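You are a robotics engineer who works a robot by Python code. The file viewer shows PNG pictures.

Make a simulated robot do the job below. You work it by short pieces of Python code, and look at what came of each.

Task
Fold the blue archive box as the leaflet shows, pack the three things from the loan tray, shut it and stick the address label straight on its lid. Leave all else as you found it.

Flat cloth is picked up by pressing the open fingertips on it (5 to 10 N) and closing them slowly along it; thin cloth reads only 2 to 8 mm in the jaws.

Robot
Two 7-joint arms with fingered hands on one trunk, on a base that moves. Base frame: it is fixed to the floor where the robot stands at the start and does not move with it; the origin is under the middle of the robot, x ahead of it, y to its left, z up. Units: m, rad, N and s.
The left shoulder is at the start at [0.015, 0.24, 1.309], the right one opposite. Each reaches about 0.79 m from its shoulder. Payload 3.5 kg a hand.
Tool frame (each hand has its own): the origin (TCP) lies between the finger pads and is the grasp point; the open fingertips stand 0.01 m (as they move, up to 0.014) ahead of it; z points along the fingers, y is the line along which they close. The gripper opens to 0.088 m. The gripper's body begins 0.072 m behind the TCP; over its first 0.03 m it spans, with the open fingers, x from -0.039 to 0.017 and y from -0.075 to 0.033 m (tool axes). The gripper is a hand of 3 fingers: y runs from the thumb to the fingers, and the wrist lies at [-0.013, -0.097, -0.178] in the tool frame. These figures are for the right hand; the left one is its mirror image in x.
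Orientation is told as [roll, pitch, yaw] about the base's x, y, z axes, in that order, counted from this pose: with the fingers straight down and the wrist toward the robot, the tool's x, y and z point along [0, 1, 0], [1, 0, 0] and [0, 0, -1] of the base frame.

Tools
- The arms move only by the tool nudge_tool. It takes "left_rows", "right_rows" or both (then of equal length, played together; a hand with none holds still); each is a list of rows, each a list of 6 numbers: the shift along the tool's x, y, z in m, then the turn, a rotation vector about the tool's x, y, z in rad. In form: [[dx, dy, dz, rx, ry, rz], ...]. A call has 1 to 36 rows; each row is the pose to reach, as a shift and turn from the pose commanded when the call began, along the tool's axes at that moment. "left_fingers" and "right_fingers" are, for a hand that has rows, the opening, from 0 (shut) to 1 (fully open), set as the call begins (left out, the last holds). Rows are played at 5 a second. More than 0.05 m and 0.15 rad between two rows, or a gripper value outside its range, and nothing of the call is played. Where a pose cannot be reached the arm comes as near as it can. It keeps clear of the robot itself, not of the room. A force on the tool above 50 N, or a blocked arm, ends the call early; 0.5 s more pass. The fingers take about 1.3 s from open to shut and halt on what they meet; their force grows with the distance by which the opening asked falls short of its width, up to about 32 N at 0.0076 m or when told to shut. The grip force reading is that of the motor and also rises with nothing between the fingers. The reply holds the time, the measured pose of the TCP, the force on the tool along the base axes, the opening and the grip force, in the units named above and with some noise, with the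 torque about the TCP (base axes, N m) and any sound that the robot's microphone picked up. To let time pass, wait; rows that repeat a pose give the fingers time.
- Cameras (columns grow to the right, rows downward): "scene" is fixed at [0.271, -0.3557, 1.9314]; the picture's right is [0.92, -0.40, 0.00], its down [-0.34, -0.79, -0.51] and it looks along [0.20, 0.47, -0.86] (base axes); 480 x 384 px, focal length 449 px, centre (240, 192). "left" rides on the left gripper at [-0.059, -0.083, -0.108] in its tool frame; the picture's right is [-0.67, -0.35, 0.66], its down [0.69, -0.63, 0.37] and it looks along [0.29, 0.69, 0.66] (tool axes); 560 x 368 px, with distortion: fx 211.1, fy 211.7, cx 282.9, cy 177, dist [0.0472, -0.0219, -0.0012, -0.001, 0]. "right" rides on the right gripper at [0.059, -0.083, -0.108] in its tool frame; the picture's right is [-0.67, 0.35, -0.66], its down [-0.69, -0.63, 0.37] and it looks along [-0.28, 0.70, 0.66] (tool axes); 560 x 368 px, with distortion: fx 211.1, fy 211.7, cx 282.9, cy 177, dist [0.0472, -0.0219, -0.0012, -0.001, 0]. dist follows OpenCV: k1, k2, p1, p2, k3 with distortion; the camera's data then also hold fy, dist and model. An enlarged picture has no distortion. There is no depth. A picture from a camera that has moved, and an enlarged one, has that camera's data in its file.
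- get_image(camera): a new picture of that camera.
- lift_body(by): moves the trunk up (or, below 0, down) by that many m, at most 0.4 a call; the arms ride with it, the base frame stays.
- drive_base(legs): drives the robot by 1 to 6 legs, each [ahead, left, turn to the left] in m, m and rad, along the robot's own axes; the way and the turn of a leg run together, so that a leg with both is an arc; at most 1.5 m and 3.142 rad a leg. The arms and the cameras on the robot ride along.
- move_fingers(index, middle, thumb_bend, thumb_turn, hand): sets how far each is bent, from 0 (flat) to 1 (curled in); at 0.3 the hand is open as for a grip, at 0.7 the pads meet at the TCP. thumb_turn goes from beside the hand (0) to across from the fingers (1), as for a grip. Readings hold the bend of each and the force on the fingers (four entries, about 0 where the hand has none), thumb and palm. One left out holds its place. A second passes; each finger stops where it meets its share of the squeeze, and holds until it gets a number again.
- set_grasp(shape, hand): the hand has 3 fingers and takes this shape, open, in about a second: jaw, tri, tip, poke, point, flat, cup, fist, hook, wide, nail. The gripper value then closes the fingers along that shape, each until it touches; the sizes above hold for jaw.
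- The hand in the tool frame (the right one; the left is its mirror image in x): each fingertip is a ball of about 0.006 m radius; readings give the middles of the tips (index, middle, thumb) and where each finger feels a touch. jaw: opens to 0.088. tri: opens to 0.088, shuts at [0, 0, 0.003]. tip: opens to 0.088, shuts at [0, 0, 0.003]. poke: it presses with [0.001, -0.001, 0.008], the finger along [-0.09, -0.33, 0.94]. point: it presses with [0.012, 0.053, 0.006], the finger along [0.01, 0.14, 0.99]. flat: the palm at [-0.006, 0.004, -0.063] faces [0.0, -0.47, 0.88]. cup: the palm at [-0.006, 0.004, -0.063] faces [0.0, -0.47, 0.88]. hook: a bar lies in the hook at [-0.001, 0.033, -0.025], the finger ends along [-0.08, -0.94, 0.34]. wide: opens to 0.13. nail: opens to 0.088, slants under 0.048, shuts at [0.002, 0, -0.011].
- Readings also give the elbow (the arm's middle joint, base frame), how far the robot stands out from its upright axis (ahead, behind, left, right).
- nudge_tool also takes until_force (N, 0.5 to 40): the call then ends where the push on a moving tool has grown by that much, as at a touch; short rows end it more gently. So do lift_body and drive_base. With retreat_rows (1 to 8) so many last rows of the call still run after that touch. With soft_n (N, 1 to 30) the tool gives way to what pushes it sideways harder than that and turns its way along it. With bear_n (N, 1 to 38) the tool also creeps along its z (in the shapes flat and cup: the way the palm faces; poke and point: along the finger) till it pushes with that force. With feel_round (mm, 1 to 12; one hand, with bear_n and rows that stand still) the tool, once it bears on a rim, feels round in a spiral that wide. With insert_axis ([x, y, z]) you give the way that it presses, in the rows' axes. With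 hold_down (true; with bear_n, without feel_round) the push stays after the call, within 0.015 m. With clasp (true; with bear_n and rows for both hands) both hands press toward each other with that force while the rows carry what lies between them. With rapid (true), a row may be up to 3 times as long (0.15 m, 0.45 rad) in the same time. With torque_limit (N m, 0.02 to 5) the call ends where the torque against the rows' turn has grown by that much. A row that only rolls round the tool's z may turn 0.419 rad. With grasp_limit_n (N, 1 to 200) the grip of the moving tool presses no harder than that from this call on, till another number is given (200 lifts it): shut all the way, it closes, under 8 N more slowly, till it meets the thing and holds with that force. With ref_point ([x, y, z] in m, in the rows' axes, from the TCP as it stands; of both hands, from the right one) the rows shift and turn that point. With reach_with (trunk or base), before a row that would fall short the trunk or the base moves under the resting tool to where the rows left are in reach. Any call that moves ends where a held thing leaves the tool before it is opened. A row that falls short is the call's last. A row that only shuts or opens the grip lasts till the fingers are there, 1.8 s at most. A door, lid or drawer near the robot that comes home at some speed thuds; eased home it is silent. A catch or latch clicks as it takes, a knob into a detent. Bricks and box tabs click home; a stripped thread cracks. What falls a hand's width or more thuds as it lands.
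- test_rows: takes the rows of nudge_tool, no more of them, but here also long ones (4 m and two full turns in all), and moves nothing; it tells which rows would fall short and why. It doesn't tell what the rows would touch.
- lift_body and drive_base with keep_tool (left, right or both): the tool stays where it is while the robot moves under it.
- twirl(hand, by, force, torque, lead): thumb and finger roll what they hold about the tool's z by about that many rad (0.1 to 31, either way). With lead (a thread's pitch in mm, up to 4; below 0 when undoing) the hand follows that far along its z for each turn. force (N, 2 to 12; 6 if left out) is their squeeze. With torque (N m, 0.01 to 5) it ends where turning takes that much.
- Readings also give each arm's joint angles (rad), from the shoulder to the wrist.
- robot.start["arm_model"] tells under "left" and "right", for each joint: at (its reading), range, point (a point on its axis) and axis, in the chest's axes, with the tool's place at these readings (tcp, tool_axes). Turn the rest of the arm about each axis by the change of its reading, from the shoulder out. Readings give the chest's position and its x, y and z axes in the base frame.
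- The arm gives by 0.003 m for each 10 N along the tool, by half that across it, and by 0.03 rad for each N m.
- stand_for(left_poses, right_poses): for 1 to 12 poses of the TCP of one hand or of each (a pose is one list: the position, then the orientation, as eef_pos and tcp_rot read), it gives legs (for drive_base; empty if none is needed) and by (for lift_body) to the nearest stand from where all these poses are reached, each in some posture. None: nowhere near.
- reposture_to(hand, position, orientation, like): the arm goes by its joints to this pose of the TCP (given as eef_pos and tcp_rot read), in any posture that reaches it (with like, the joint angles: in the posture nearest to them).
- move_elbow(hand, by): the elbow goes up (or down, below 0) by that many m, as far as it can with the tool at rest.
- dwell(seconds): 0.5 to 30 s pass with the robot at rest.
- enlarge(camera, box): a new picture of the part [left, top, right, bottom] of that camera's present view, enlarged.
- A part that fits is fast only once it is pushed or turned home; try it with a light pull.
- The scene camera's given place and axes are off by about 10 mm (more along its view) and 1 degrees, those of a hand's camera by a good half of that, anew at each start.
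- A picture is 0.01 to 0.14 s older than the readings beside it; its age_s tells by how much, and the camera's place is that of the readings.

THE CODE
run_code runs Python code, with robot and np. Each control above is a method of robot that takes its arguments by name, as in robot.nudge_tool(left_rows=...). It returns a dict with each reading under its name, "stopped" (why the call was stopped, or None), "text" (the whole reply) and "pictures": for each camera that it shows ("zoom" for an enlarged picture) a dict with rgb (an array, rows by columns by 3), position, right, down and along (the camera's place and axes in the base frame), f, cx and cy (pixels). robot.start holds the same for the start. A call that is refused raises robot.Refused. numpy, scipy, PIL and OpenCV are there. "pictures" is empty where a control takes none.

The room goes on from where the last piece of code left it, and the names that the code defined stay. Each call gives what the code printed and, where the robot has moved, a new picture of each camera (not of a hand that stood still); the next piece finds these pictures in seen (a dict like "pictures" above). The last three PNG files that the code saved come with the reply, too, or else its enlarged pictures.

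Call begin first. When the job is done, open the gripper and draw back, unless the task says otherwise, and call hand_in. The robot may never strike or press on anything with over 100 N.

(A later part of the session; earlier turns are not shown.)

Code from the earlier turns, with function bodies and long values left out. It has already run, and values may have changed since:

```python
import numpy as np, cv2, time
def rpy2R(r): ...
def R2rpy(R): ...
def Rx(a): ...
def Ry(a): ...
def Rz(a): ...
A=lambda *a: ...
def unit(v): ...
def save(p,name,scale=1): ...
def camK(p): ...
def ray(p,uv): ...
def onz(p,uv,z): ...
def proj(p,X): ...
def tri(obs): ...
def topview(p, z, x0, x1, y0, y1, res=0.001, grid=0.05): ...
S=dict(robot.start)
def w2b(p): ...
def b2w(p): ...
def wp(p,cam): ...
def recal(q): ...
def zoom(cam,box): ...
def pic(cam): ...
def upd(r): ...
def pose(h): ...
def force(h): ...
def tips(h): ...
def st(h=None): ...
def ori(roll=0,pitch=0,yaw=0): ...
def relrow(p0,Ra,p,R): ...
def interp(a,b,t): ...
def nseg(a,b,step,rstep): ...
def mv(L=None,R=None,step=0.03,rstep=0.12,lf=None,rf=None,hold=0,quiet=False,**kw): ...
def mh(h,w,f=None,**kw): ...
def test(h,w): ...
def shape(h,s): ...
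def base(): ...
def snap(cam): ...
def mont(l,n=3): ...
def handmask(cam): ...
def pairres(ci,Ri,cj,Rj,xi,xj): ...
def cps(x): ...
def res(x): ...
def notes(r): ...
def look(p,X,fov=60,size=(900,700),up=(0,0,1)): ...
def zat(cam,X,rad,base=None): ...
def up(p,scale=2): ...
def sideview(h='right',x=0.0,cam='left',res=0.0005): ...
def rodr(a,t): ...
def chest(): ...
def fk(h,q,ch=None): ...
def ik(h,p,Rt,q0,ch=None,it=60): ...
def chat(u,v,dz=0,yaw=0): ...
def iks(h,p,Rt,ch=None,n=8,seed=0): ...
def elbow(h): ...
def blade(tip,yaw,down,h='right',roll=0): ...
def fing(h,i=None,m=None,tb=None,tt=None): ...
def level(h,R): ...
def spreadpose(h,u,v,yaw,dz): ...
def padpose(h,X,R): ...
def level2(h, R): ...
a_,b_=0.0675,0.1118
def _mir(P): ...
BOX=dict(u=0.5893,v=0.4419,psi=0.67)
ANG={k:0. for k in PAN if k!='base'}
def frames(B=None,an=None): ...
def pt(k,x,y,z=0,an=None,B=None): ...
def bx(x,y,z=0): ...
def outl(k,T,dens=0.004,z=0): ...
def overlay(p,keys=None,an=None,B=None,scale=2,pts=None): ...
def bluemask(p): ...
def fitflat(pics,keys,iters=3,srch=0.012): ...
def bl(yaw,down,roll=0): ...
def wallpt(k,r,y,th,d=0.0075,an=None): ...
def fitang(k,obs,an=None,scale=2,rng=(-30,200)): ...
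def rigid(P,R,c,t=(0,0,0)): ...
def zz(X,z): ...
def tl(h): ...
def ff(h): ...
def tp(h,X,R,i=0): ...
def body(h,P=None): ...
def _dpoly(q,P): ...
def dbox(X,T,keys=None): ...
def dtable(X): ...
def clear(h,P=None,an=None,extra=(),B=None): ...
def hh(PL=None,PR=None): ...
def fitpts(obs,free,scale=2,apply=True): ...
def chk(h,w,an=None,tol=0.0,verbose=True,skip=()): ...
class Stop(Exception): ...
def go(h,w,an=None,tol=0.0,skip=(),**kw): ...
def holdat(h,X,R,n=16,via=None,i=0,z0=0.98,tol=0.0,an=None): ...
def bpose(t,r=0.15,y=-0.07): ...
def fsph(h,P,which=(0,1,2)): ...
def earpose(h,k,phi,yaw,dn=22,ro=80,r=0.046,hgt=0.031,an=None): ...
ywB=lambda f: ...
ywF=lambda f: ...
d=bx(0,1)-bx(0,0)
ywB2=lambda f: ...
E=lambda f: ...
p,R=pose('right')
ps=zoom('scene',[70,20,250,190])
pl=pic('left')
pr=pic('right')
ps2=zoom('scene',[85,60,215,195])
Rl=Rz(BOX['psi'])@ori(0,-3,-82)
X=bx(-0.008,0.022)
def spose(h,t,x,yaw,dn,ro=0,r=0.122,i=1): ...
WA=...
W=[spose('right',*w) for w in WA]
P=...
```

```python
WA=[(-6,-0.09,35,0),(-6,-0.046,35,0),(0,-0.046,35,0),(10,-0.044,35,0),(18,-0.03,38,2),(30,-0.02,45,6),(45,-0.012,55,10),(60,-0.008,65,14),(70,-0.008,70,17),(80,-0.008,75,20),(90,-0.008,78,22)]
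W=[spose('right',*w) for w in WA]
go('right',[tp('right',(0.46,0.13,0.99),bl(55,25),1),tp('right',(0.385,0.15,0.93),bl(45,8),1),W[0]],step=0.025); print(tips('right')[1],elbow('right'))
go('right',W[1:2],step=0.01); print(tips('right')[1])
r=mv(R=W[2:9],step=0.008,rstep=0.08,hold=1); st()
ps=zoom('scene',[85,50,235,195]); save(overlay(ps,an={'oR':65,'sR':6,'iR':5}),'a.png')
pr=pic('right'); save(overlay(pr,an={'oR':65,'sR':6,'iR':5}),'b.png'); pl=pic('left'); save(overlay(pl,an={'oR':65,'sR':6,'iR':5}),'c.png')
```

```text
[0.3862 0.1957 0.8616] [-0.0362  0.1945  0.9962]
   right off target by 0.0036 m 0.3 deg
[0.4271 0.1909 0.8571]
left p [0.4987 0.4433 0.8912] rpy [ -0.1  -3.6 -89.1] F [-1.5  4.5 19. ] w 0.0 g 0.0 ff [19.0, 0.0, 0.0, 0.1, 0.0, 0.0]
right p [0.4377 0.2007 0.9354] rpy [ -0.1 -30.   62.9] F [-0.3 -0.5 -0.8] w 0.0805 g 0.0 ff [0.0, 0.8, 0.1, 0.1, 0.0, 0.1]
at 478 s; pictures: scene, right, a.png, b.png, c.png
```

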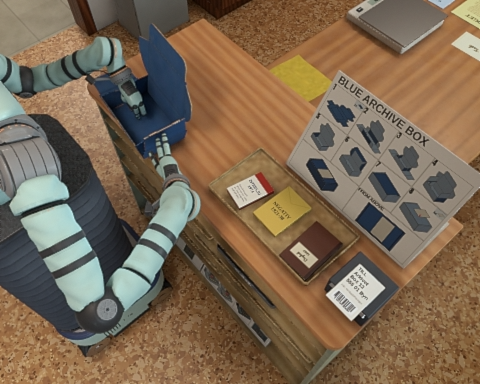

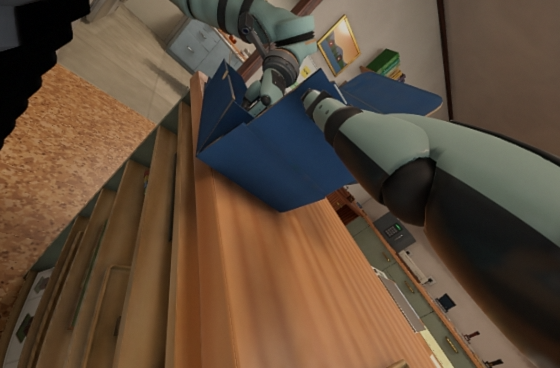

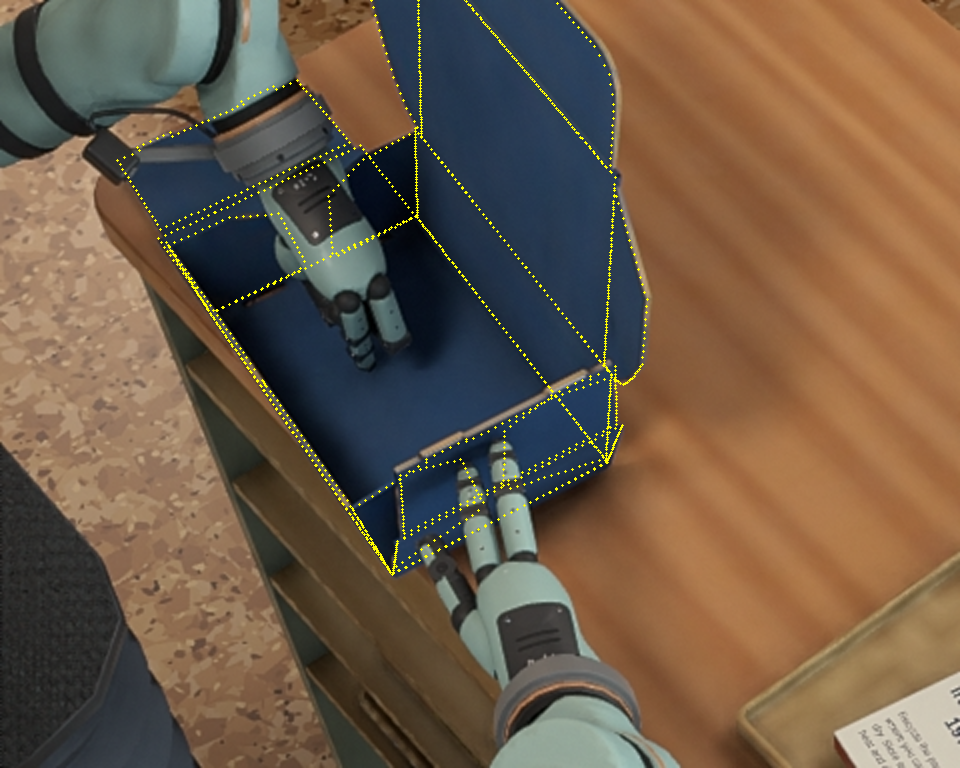

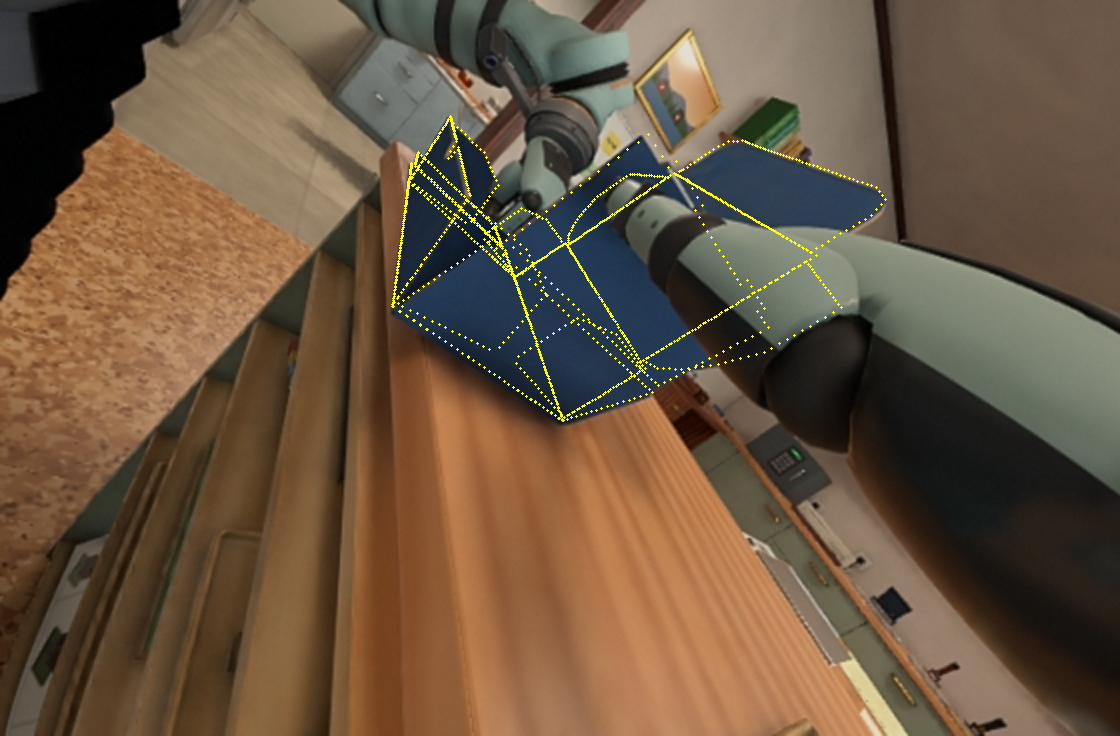

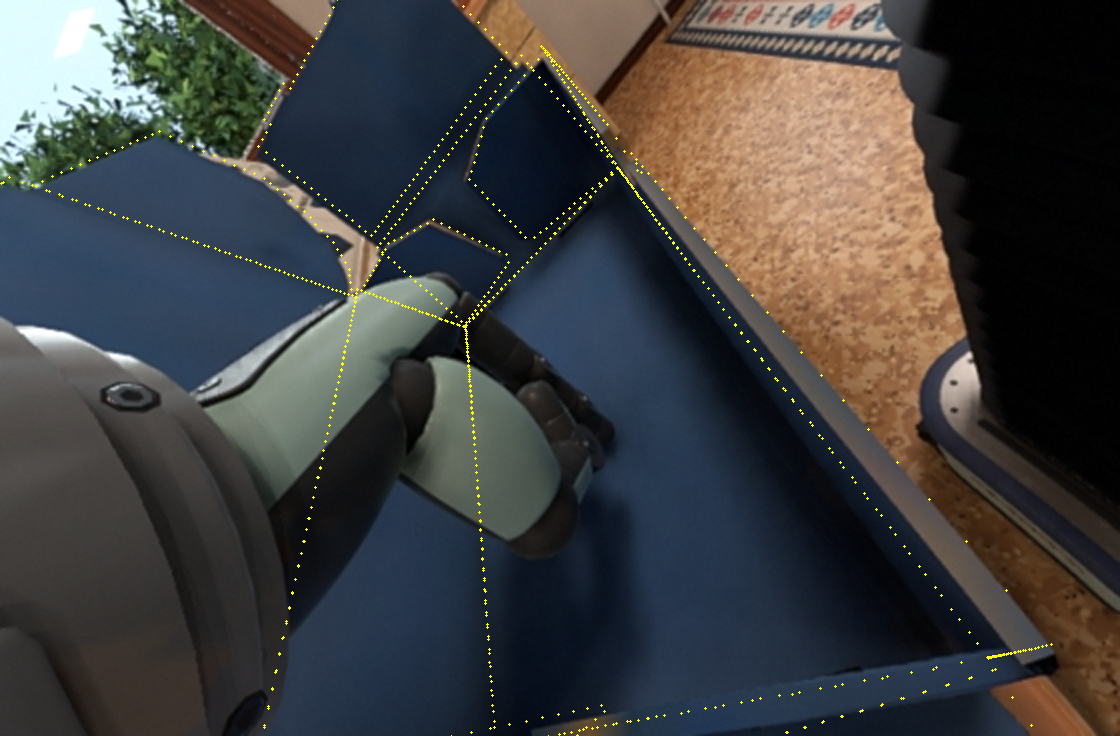

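```python
def rpose(h,al,dn,yaw=82,x=0.0,r=0.047,i=1,o=90):
    n='R' if h=='right' else 'L'; s=-1 if h=='right' else 1
    X=pt('i'+n,x,s*(0.188+r),-0.0085,{'o'+n:o,'s'+n:al/2,'i'+n:al/2}); return tp(h,X,bl(-s*yaw+BOX['psi'],dn,0),i)
r=mv(R=W[9:],step=0.008,rstep=0.08,hold=1); st('right')
WB=[rpose('right',al,np.interp(al,[0,90],[22,45]),x=0.003) for al in range(8,49,8)]
r=mv(R=WB,step=0.006,rstep=0.08,hold=2); st()
an={'oR':90,'sR':24,'iR':24}
pr=pic('right'); save(overlay(pr,an=an,keys=['oR','sR','iR','F','eFR']),'a.png'); pl=zat('left',bx(0,-0.11,0.06),0.1); save(overlay(pl,an=an,keys=['oR','sR','iR','F']),'b.png')
```

```text
right p [0.4483 0.2297 0.9533] rpy [  0.1 -25.2  70.6] F [ 0.7 -0.9  0.4] w 0.0805 g 0.1 ff [0.1, 0.7, 0.1, 0.0, 0.0, 0.0]
left p [0.499  0.4432 0.8921] rpy [ -0.1  -3.6 -89.1] F [-1.9  4.4 19.1] w 0.0 g 0.0 ff [19.3, 0.0, 0.0, 0.0, 0.1, 0.0]
right p [0.4664 0.2596 0.9591] rpy [ -0.2 -13.   74.9] F [-0.3 -1.9  1.2] w 0.0805 g 0.0 ff [0.0, 1.9, 0.0, 0.0, 0.0, 0.0]
at 482 s; pictures: scene, right, a.png, b.png
```

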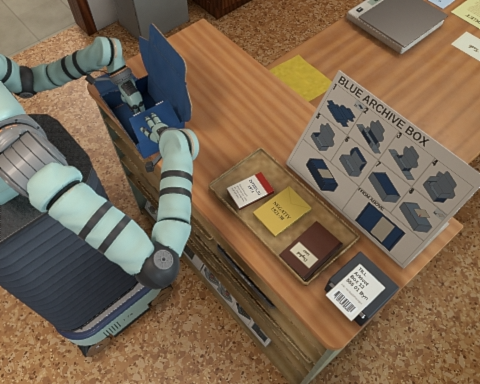

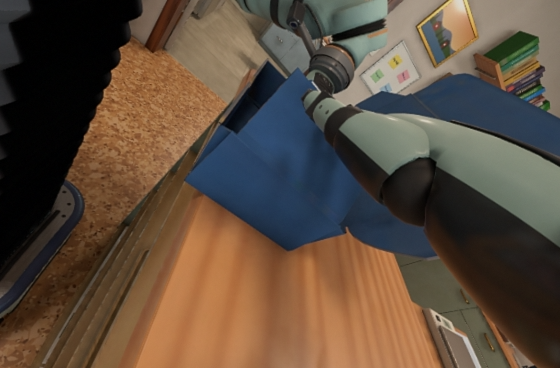

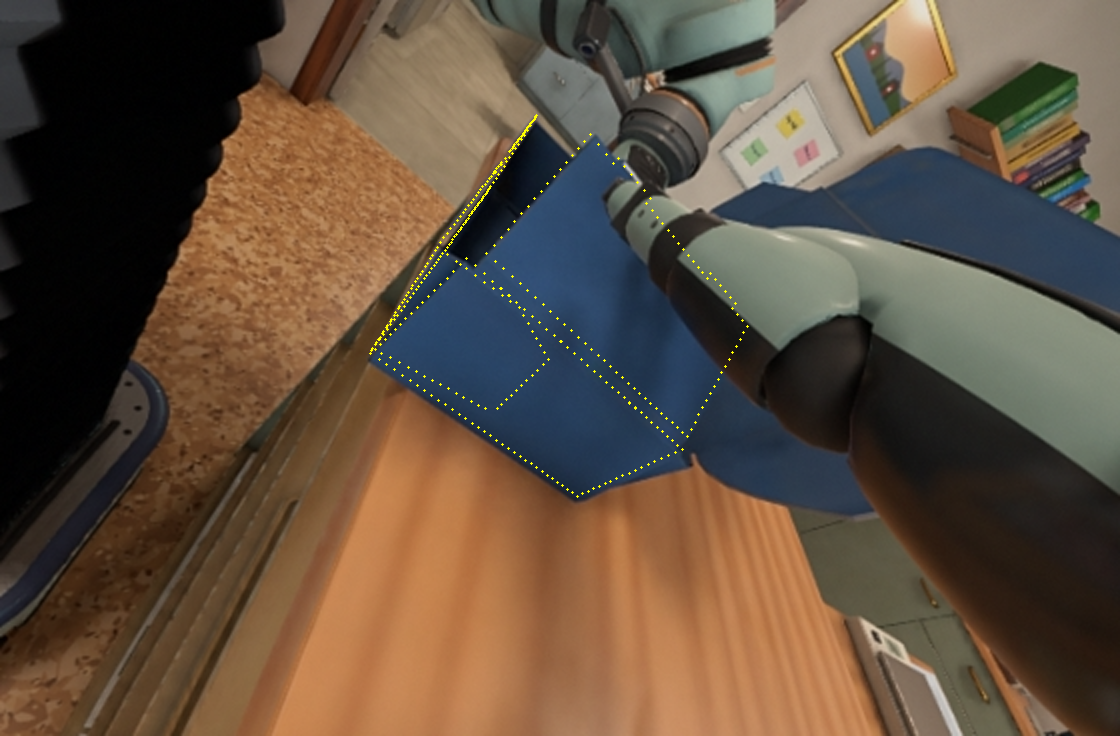

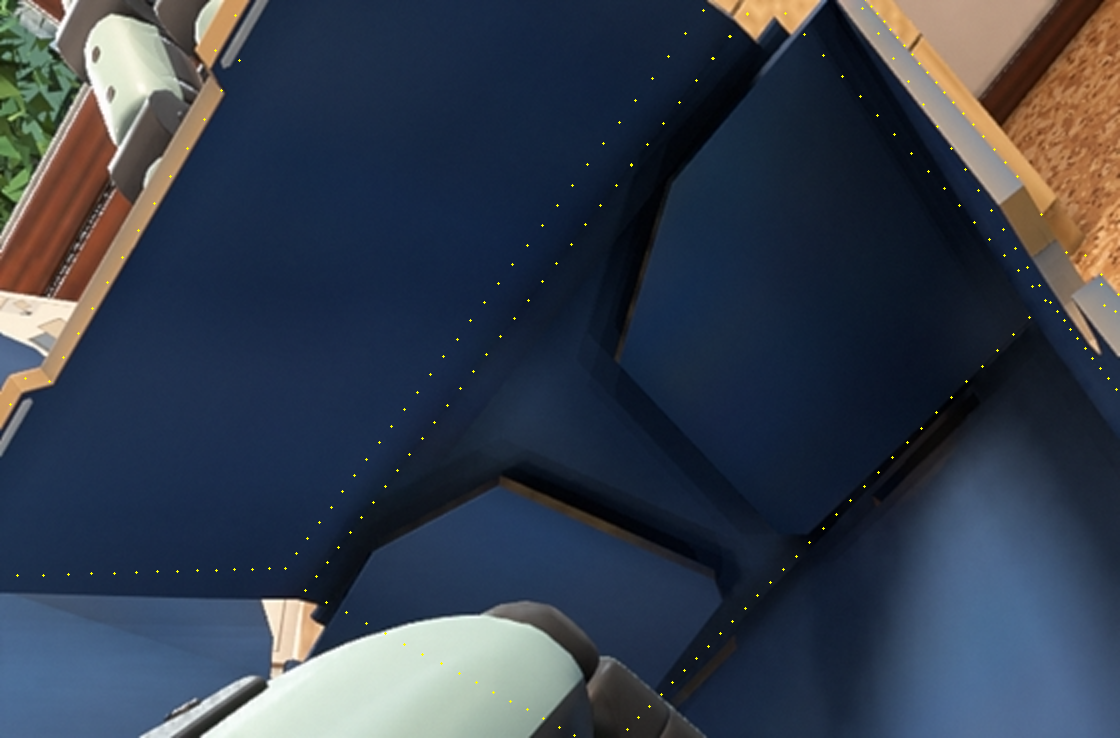

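```python
WB=[rpose('right',al,np.interp(al,[0,90,120],[22,45,55]),x=0.003) for al in range(56,113,8)]
r=mv(R=WB,step=0.006,rstep=0.08,hold=2); st()
an={'oR':90,'sR':56,'iR':56}
pr=zat('right',bx(-0.03,-0.11,0.05),0.1); save(overlay(pr,an=an,keys=['oR','sR','iR','F']),'a.png'); pl=zat('left',bx(0,-0.11,0.06),0.1); save(overlay(pl,an=an,keys=['oR','sR','iR','F']),'b.png')
ps=zoom('scene',[120,95,210,180]); save(overlay(ps,an=an,keys=['oR','sR','iR','F','B']),'c.png')
```

```text
left p [0.4991 0.4434 0.8922] rpy [ -0.1  -3.4 -89.1] F [-1.7  2.7 18.9] w 0.0 g 0.1 ff [19.3, 0.0, 0.0, 0.0, 0.1, 0.0]
right p [0.4662 0.2705 0.939 ] rpy [-0.2  5.3 74.9] F [0.4 1.3 3.5] w 0.0805 g 0.0 ff [0.0, 3.4, 0.0, 0.1, 0.1, 0.1]
at 484 s; pictures: scene, right, a.png, b.png, c.png
```

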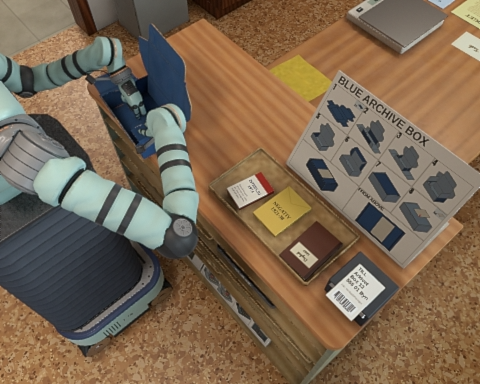

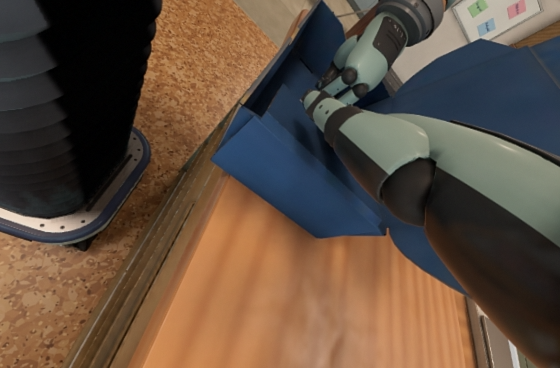

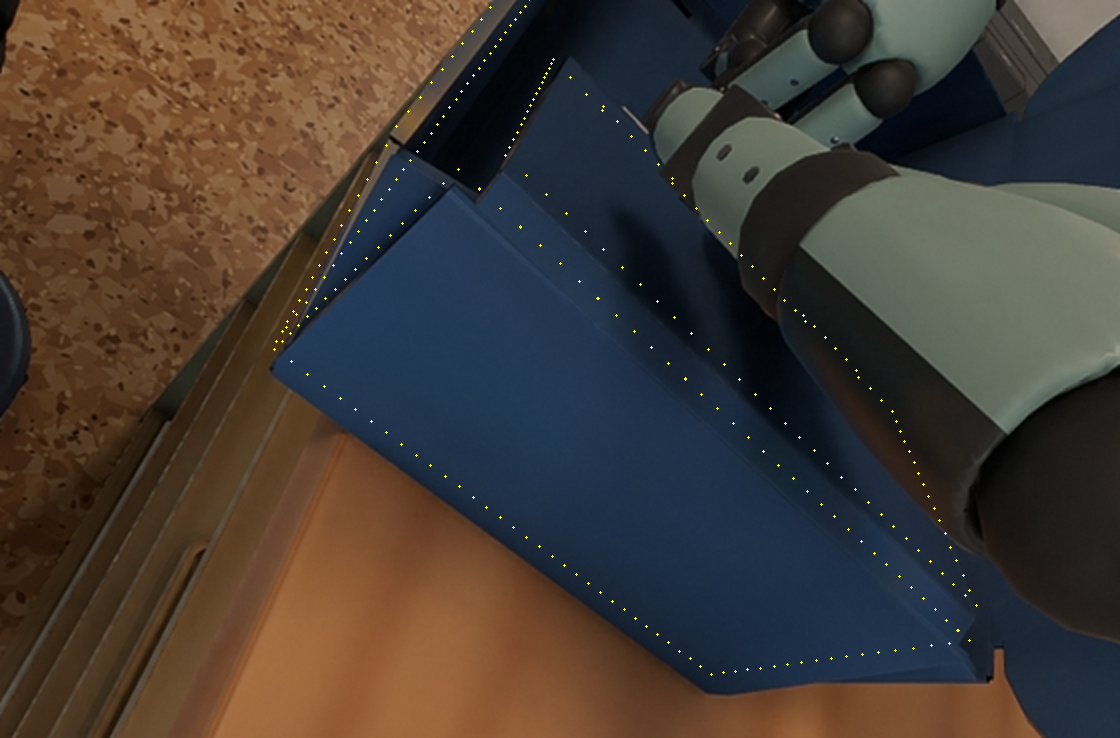

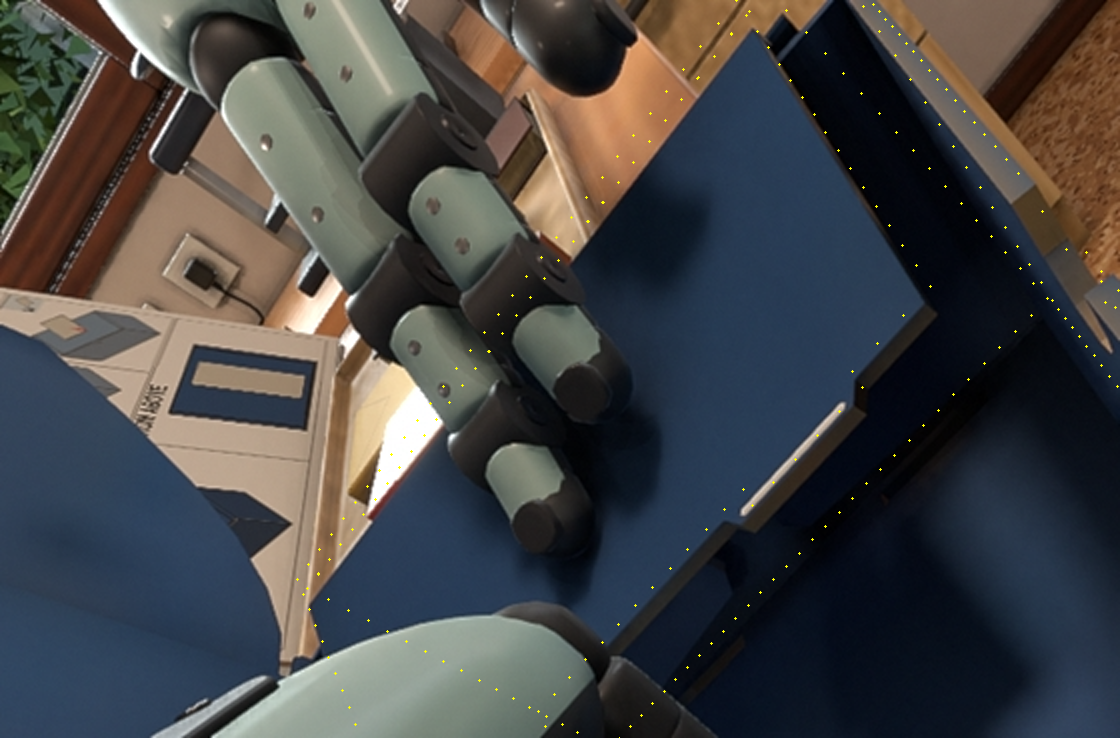

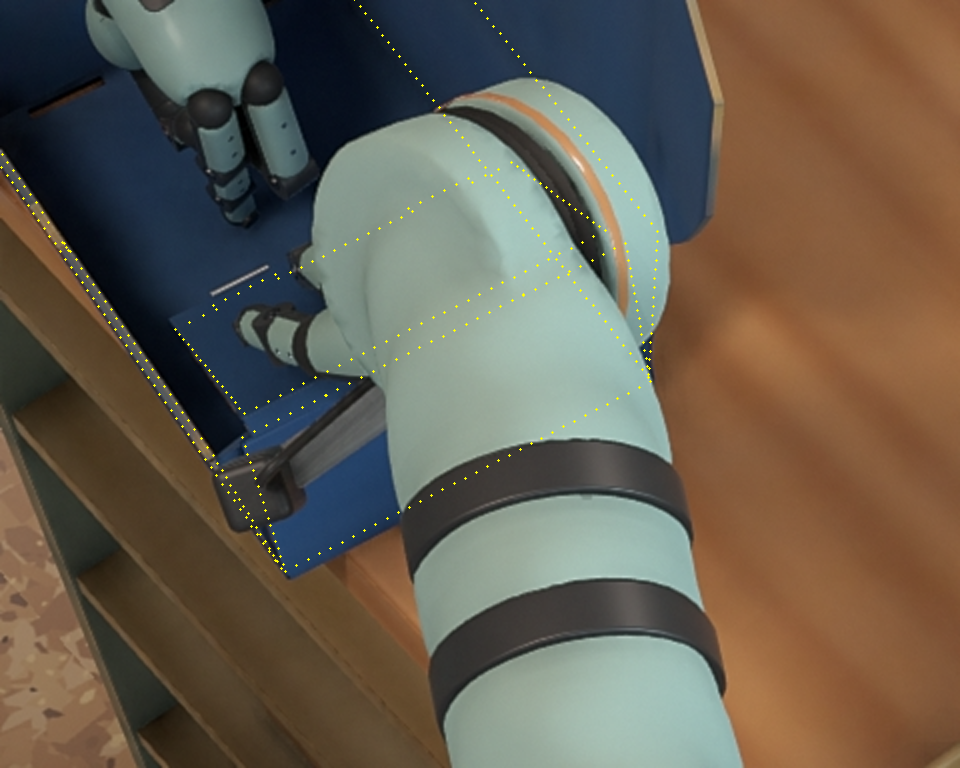

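```python
WB=[rpose('right',al,np.interp(al,[0,90,120],[22,45,55]),x=0.003) for al in (100,85,70,55,40,25)]
r=mv(R=WB,step=0.012,rstep=0.1)
P=pose('right'); mv(R=[(P[0]+A(0,-0.03,0.04),None),(bx(-0.005,-0.16,0.15),Rz(BOX['psi'])@ori(0,0,86))],step=0.02)
shape('right','jaw'); print(tl('right'))
an={'oR':62,'sR':38,'iR':38}
pr=pic('right'); save(overlay(pr,an=an,keys=['oR','sR','iR','F']),'a.png'); pl=zat('left',bx(0,-0.11,0.06),0.12); save(overlay(pl,an=an,keys=['oR','sR','iR','F']),'b.png')
ps=zoom('scene',[120,95,210,180]); save(overlay(ps,an=an,keys=['oR','sR','iR','F','B']),'c.png')
```

```text
[[ 0.0051  0.051   0.0018]
 [-0.009   0.0546  0.0027]
 [ 0.0112 -0.0424  0.0042]]
at 489 s; pictures: scene, right, a.png, b.png, c.png
```

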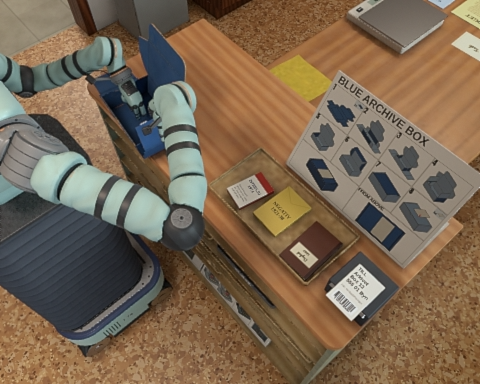

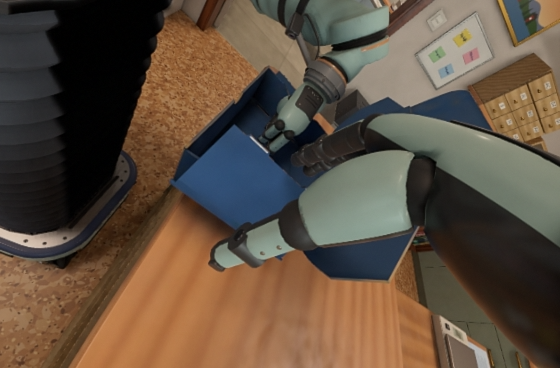

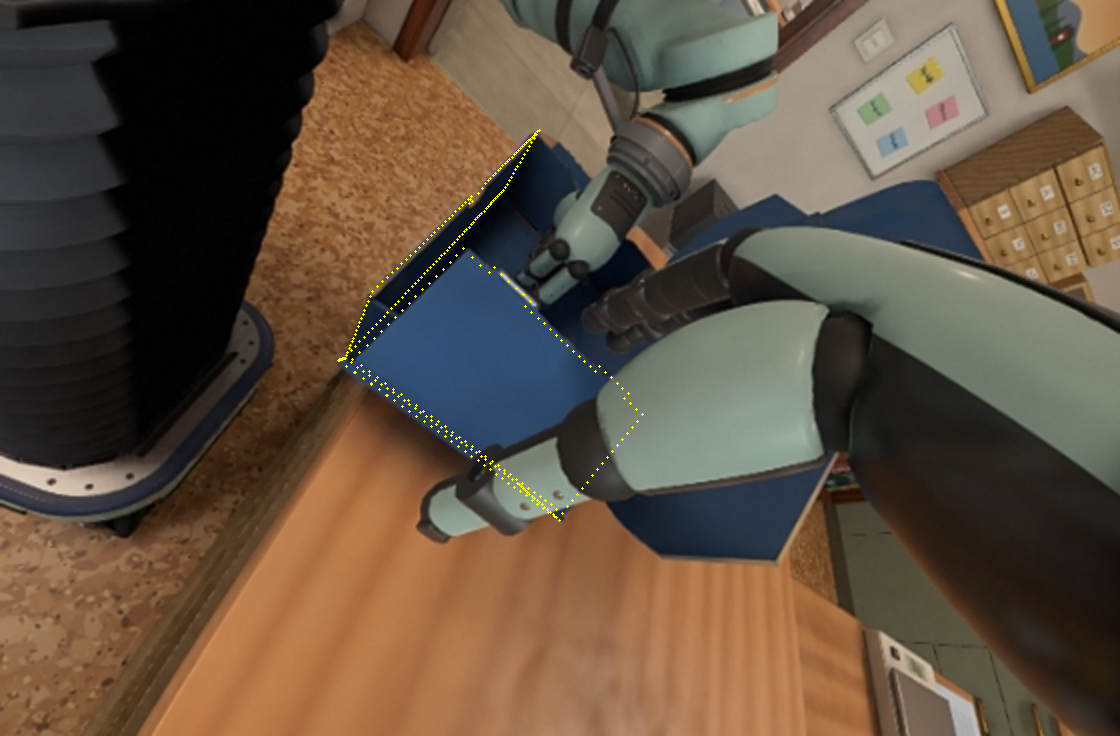

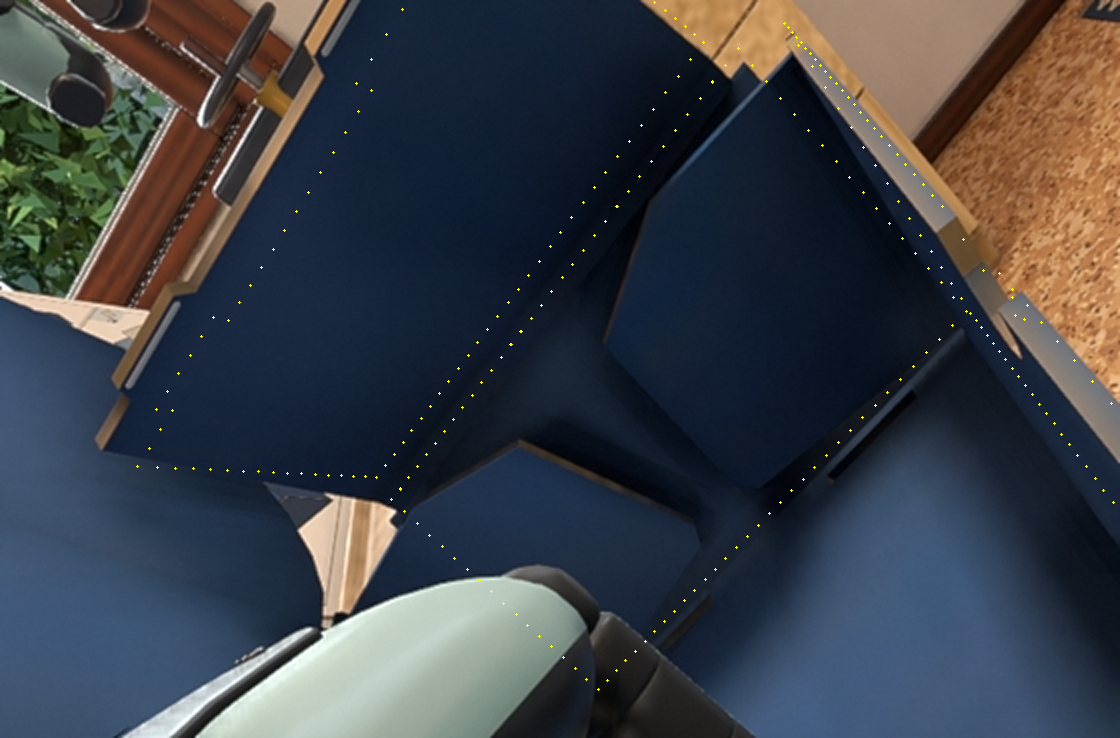

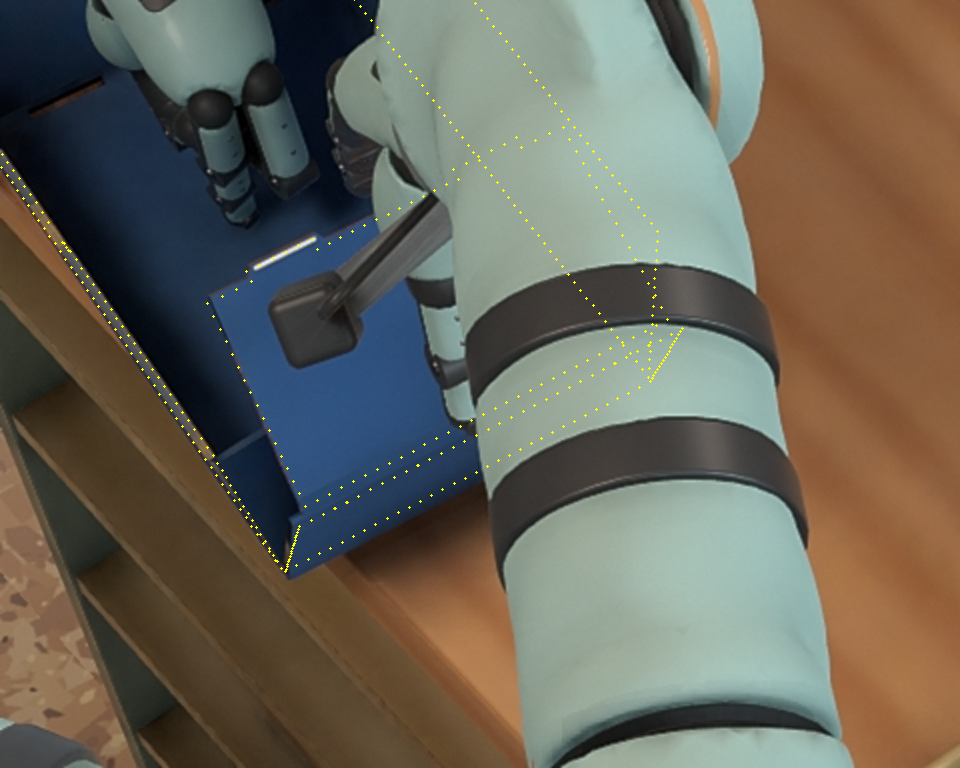

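```python
def jpts(h,o,al,r=0.044,x=0.0):
    n='R' if h=='right' else 'L'; s=-1 if h=='right' else 1
    an={'o'+n:o,'s'+n:al/2,'i'+n:al/2}
    Pf=pt('i'+n,x,s*(0.188+r),-0.0078,an)
    ht=np.interp(al,[90,110,130,150,180],[0.053,0.05,0.043,0.036,0.028])
    Pt=pt('o'+n,x,s*(b_+ht),-0.0088,an)
    return Pf,Pt
def jpose(h,o,al,pitch=None,anchor='f',**k):
    s=-1 if h=='right' else 1
    Pf,Pt=jpts(h,o,al,**k); d=Pf-Pt
    if pitch is None: pitch=-np.degrees(np.arcsin(d[2]/np.linalg.norm(d)))
    R=Rz(BOX['psi'])@ori(0,pitch,-s*90); t=tl(h); f=(t[0]+t[1])/2; f[1]=min(t[0,1],t[1,1])
    if anchor=='f': return Pf-R@f,R
    y=np.linalg.norm(d)/2
    return (Pf+Pt)/2-R@A(0,0,0.003),R
def jopen(h,o,al,**k):
    Pf,Pt=jpts(h,o,al,**k); return float(np.clip((np.linalg.norm(Pf-Pt)-0.012)/0.088,0,1))
for al in (90,110,130,150,170,180): print(al,jopen('right',90,al))
mv(R=(None,None),rf=0.64,hold=3); print(tl('right'))
P=jpose('right',55,55,-25)
W=[jpose('right',o,al,-25) for o,al in ((64,68),(72,70),(80,74),(86,80),(90,88))]+[jpose('right',90,96,-22)]
for w in [P]+W: print(clear('right',w,{'oR':75,'sR':36,'iR':36}),hh(None,w))
go('right',[P],step=0.02,an={'oR':64,'sR':34,'iR':34})
r=mv(R=W,step=0.006,hold=2); st(); print(tips('right'),jpts('right',90,96))
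an={'oR':90,'sR':48,'iR':48}
pr=pic('right'); save(overlay(pr,an=an,keys=['oR','sR','iR','F']),'a.png'); pl=zat('left',bx(0,-0.11,0.06),0.12); save(overlay(pl,an=an,keys=['oR','sR','iR','F']),'b.png')
```

```text
90 0.5931894672787331
110 0.5456821261216228
130 0.4731774933702476
150 0.35870709589064104
170 0.208765347947976
180 0.12372217274400017
   right off target by 0.0035 m 0.0 deg
[[ 0.005   0.0343  0.0043]
 [-0.0086  0.0342  0.0029]
 [-0.0001 -0.0347  0.003 ]]
[(0.064, 'knM', 'dR'), (0.081, 'knI', 'dR'), (0.083, 'palm', 'dR')] (0.187, 'knI', 'knI')
[(0.061, 'knM', 'dR'), (0.068, 'palm', 'dR'), (0.071, 'flange', 'dR')] (0.163, 'knI', 'knI')
[(0.059, 'flange', 'dR'), (0.061, 'palm', 'dR'), (0.064, 'knM', 'dR')] (0.148, 'knI', 'knI')
[(0.048, 'flange', 'dR'), (0.056, 'palm', 'dR'), (0.059, 'knI', 'iR')] (0.131, 'knI', 'knI')
[(0.04, 'flange', 'dR'), (0.046, 'knI', 'iR'), (0.046, 'knM', 'iR')] (0.116, 'knI', 'knI')
[(0.033, 'knI', 'iR'), (0.033, 'knM', 'iR'), (0.034, 'flange', 'dR')] (0.104, 'knI', 'knI')
[(0.027, 'knI', 'iR'), (0.027, 'knM', 'iR'), (0.03, 'thb', 'iR')] (0.098, 'knI', 'knI')
left p [0.4991 0.4432 0.8922] rpy [ -0.1  -3.4 -89.1] F [-2.2  3.3 20.1] w 0.0 g 0.1 ff [19.3, 0.1, 0.0, 0.1, 0.0, 0.0]
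right p [0.4876 0.3208 0.9489] rpy [  0.2 -21.9  82.7] F [ 1.  -0.4  0.7] w 0.0577 g 0.1 ff [0.0, 1.1, 0.1, 0.0, 0.0, 0.0]
[[0.4868 0.3546 0.9577]
 [0.501  0.3529 0.9577]
 [0.4837 0.29   0.9331]] (array([0.4952, 0.3535, 0.9588]), array([0.488 , 0.296 , 0.9336]))
at 497 s; pictures: scene, right, a.png, b.png
```

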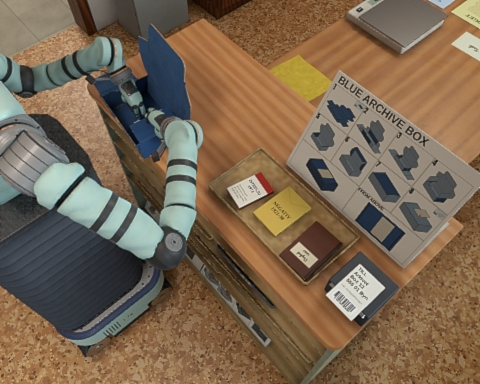

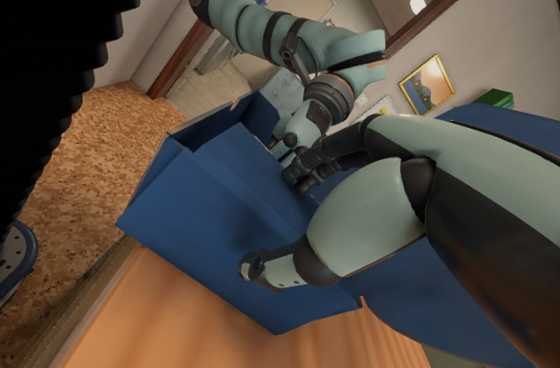

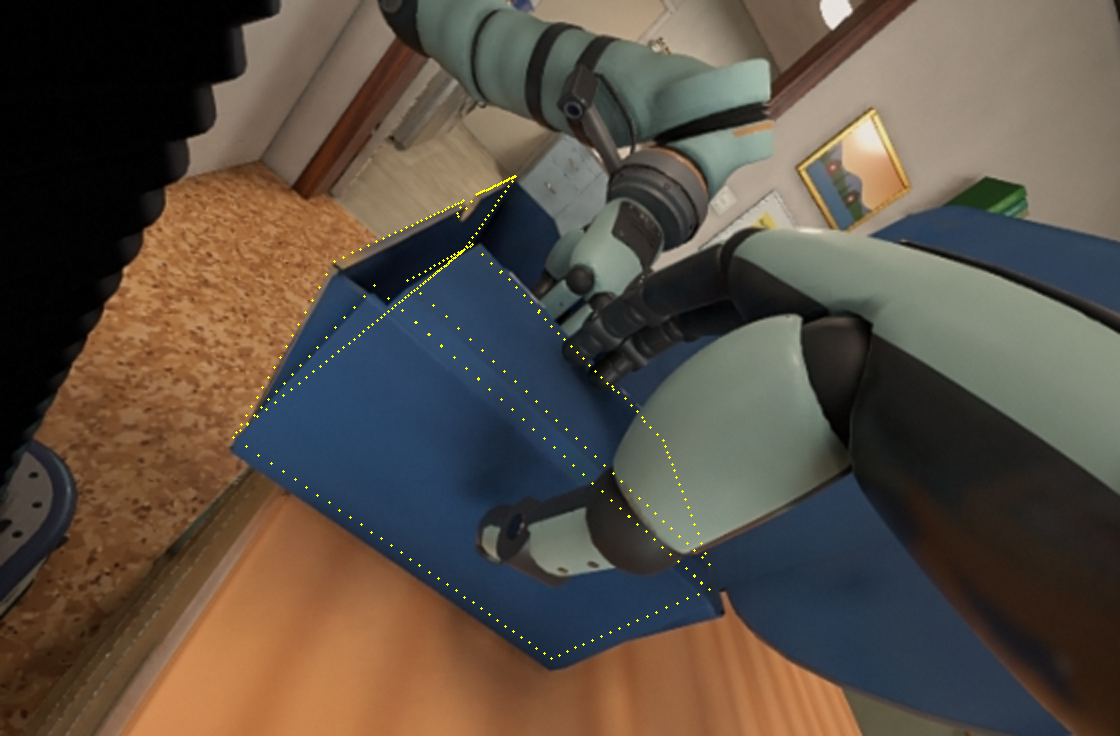

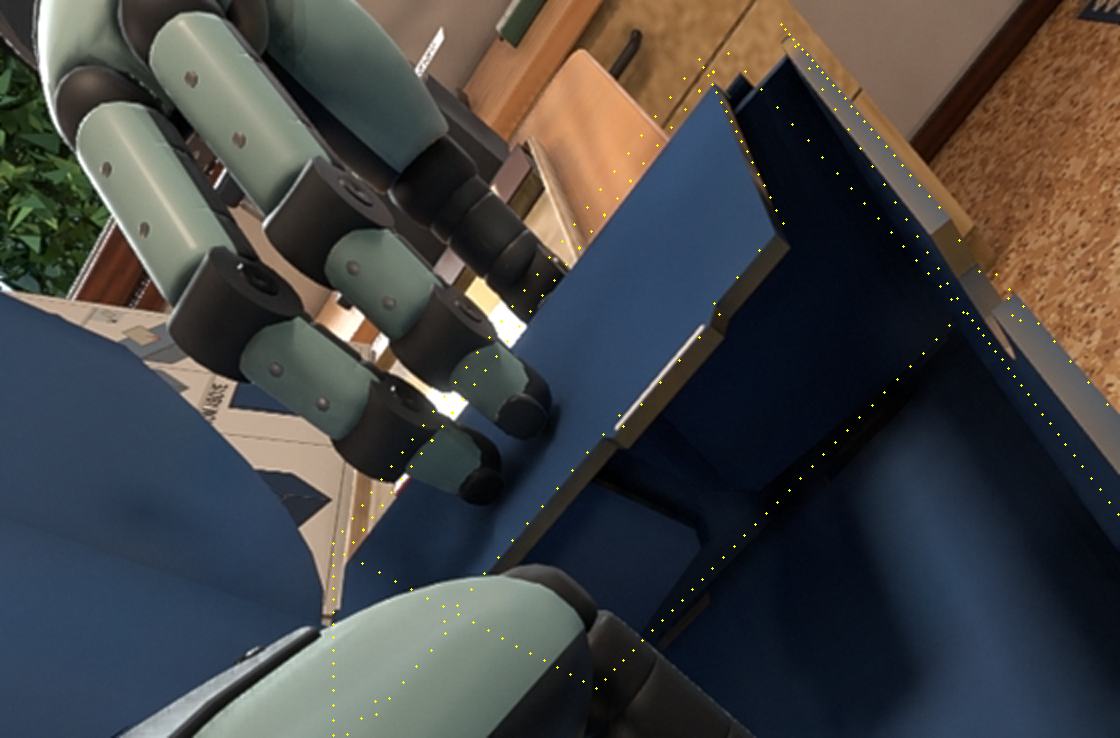

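```python
for al in (110,124,138,150,160):
    r=mv(R=jpose('right',90,al,anchor='m'),rf=jopen('right',90,al),step=0.004,rstep=0.05,hold=2,grasp_limit_n=12); print(al,np.round(force('right'),1),S['right_width'],ff('right'),'L',np.round(force('left'),1))
    if r['stopped'] or np.linalg.norm(force('right'))>12: break
print(tips('right'),jpts('right',90,al))
an={'oR':90,'sR':80,'iR':80}
pr=pic('right'); save(overlay(pr,an=an,keys=['oR','sR','iR','F']),'a.png'); pl=zat('left',bx(0,-0.11,0.035),0.12); save(overlay(pl,an=an,keys=['oR','sR','iR','F']),'b.png')
```

```text
110 [ 0.7 -0.4  1.6] 0.0495 [0.0, 1.2, 0.0, 0.1, 0.0, 0.0] L [-1.6  3.9 19. ]
124 [0.8 0.3 2.7] 0.0405 [0.9, 2.2, 0.0, 0.0, 1.2, 0.1] L [-1.6  2.7 19.1]
138 [ 0.3 -1.2  4. ] 0.0362 [1.7, 0.9, 0.0, 0.1, 1.6, 0.1] L [-2.1  3.6 18.5]
150 [0.8 0.4 6.7] 0.0318 [2.7, 2.2, 0.0, 0.0, 2.3, 0.1] L [-1.6  4.  18.6]
160 [ 0.7  1.4 10.1] 0.0289 [9.2, 4.8, 0.0, 0.0, 9.9, 0.0] L [-1.2  2.4 18.6]
[[0.4864 0.3348 0.9149]
 [0.5016 0.3355 0.9152]
 [0.4868 0.2977 0.9179]] (array([0.4927, 0.333 , 0.9139]), array([0.488 , 0.296 , 0.9148]))
at 504 s; pictures: scene, right, a.png, b.png
```

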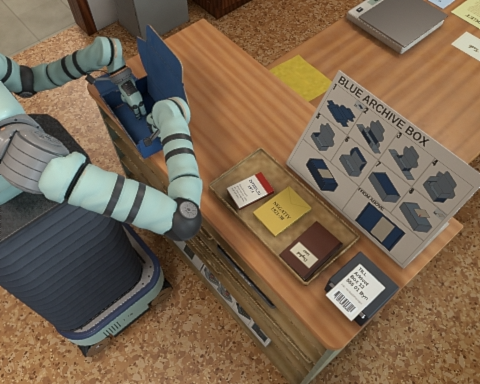

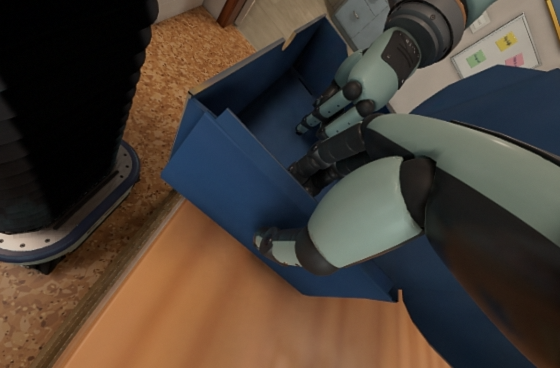

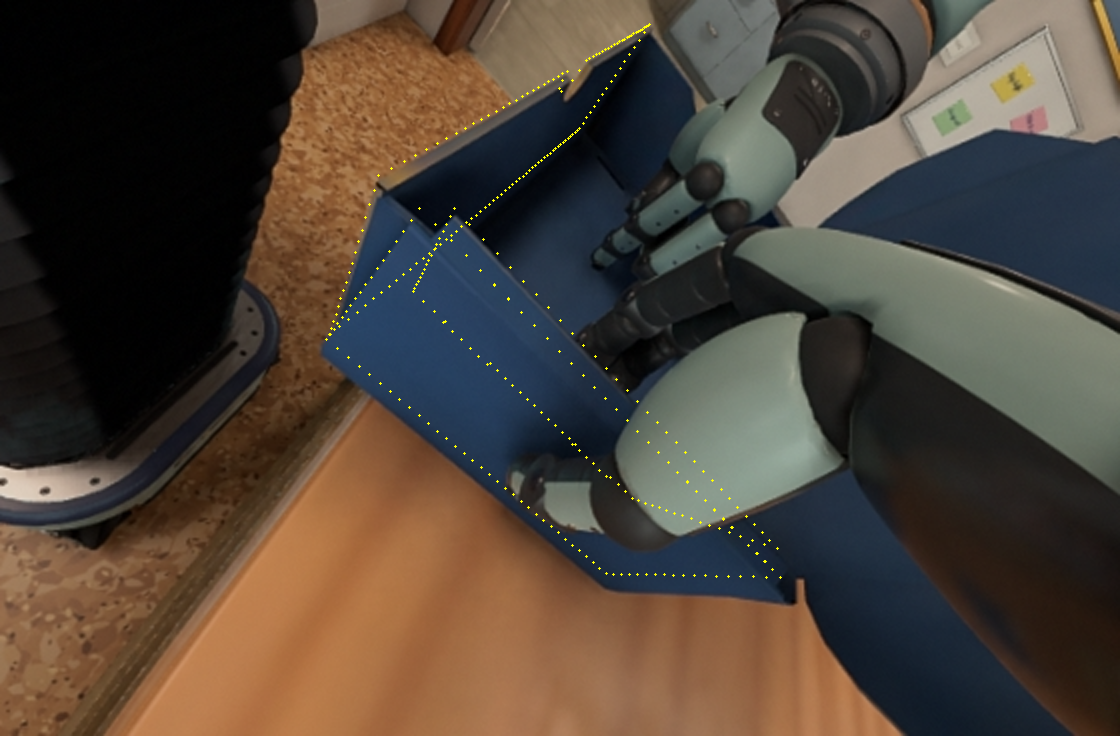

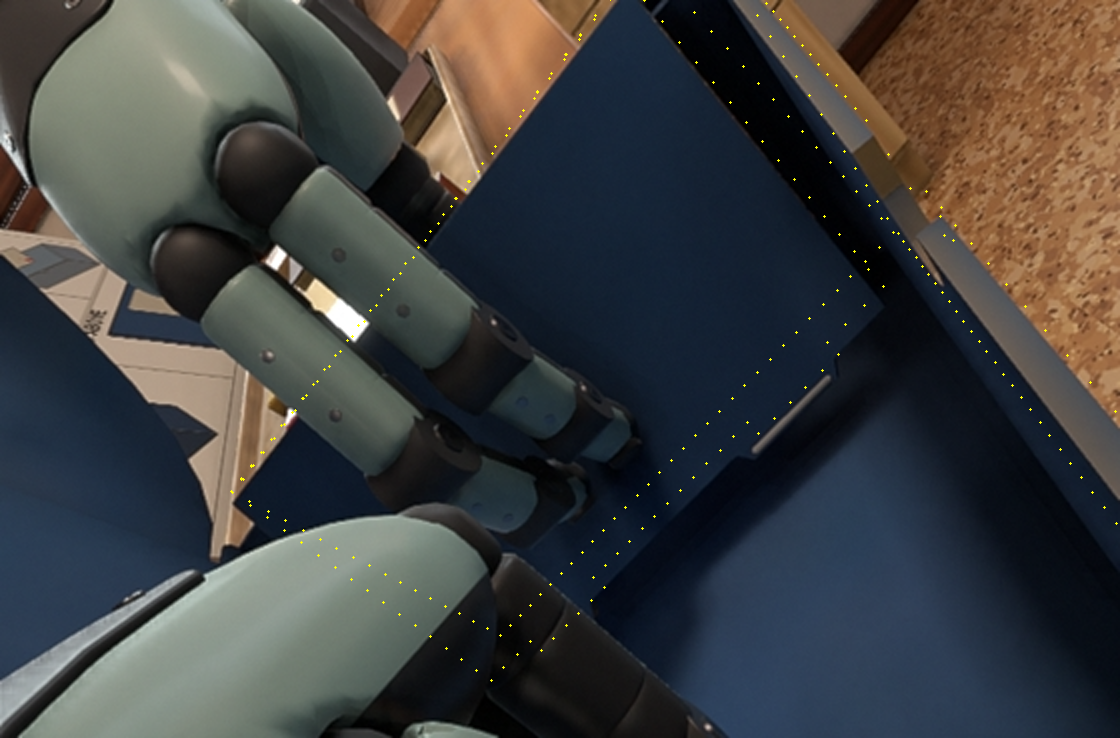

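```python
save(zoom('right',[160,70,270,150]),'a.png',2)
save(zat('left',bx(-0.03,-0.09,0.01),0.04),'b.png',2)
save(zoom('scene',[120,125,200,185]),'c.png',2)
r=upd(robot.dwell(seconds=1)); st()
```

```text
left p [0.499  0.4436 0.8922] rpy [  0.1  -3.4 -89.2] F [-1.7  1.8 18.9] w 0.0 g 0.1 ff [18.8, 0.0, 0.0, 0.1, 0.0, 0.0]
right p [0.4894 0.3158 0.9188] rpy [ 0.1  1.3 83.1] F [ 2.   2.1 10.3] w 0.0289 g 11.5 ff [9.0, 4.7, 0.1, 0.1, 9.6, 0.1]
at 505 s; pictures: scene, a.png, b.png, c.png
```

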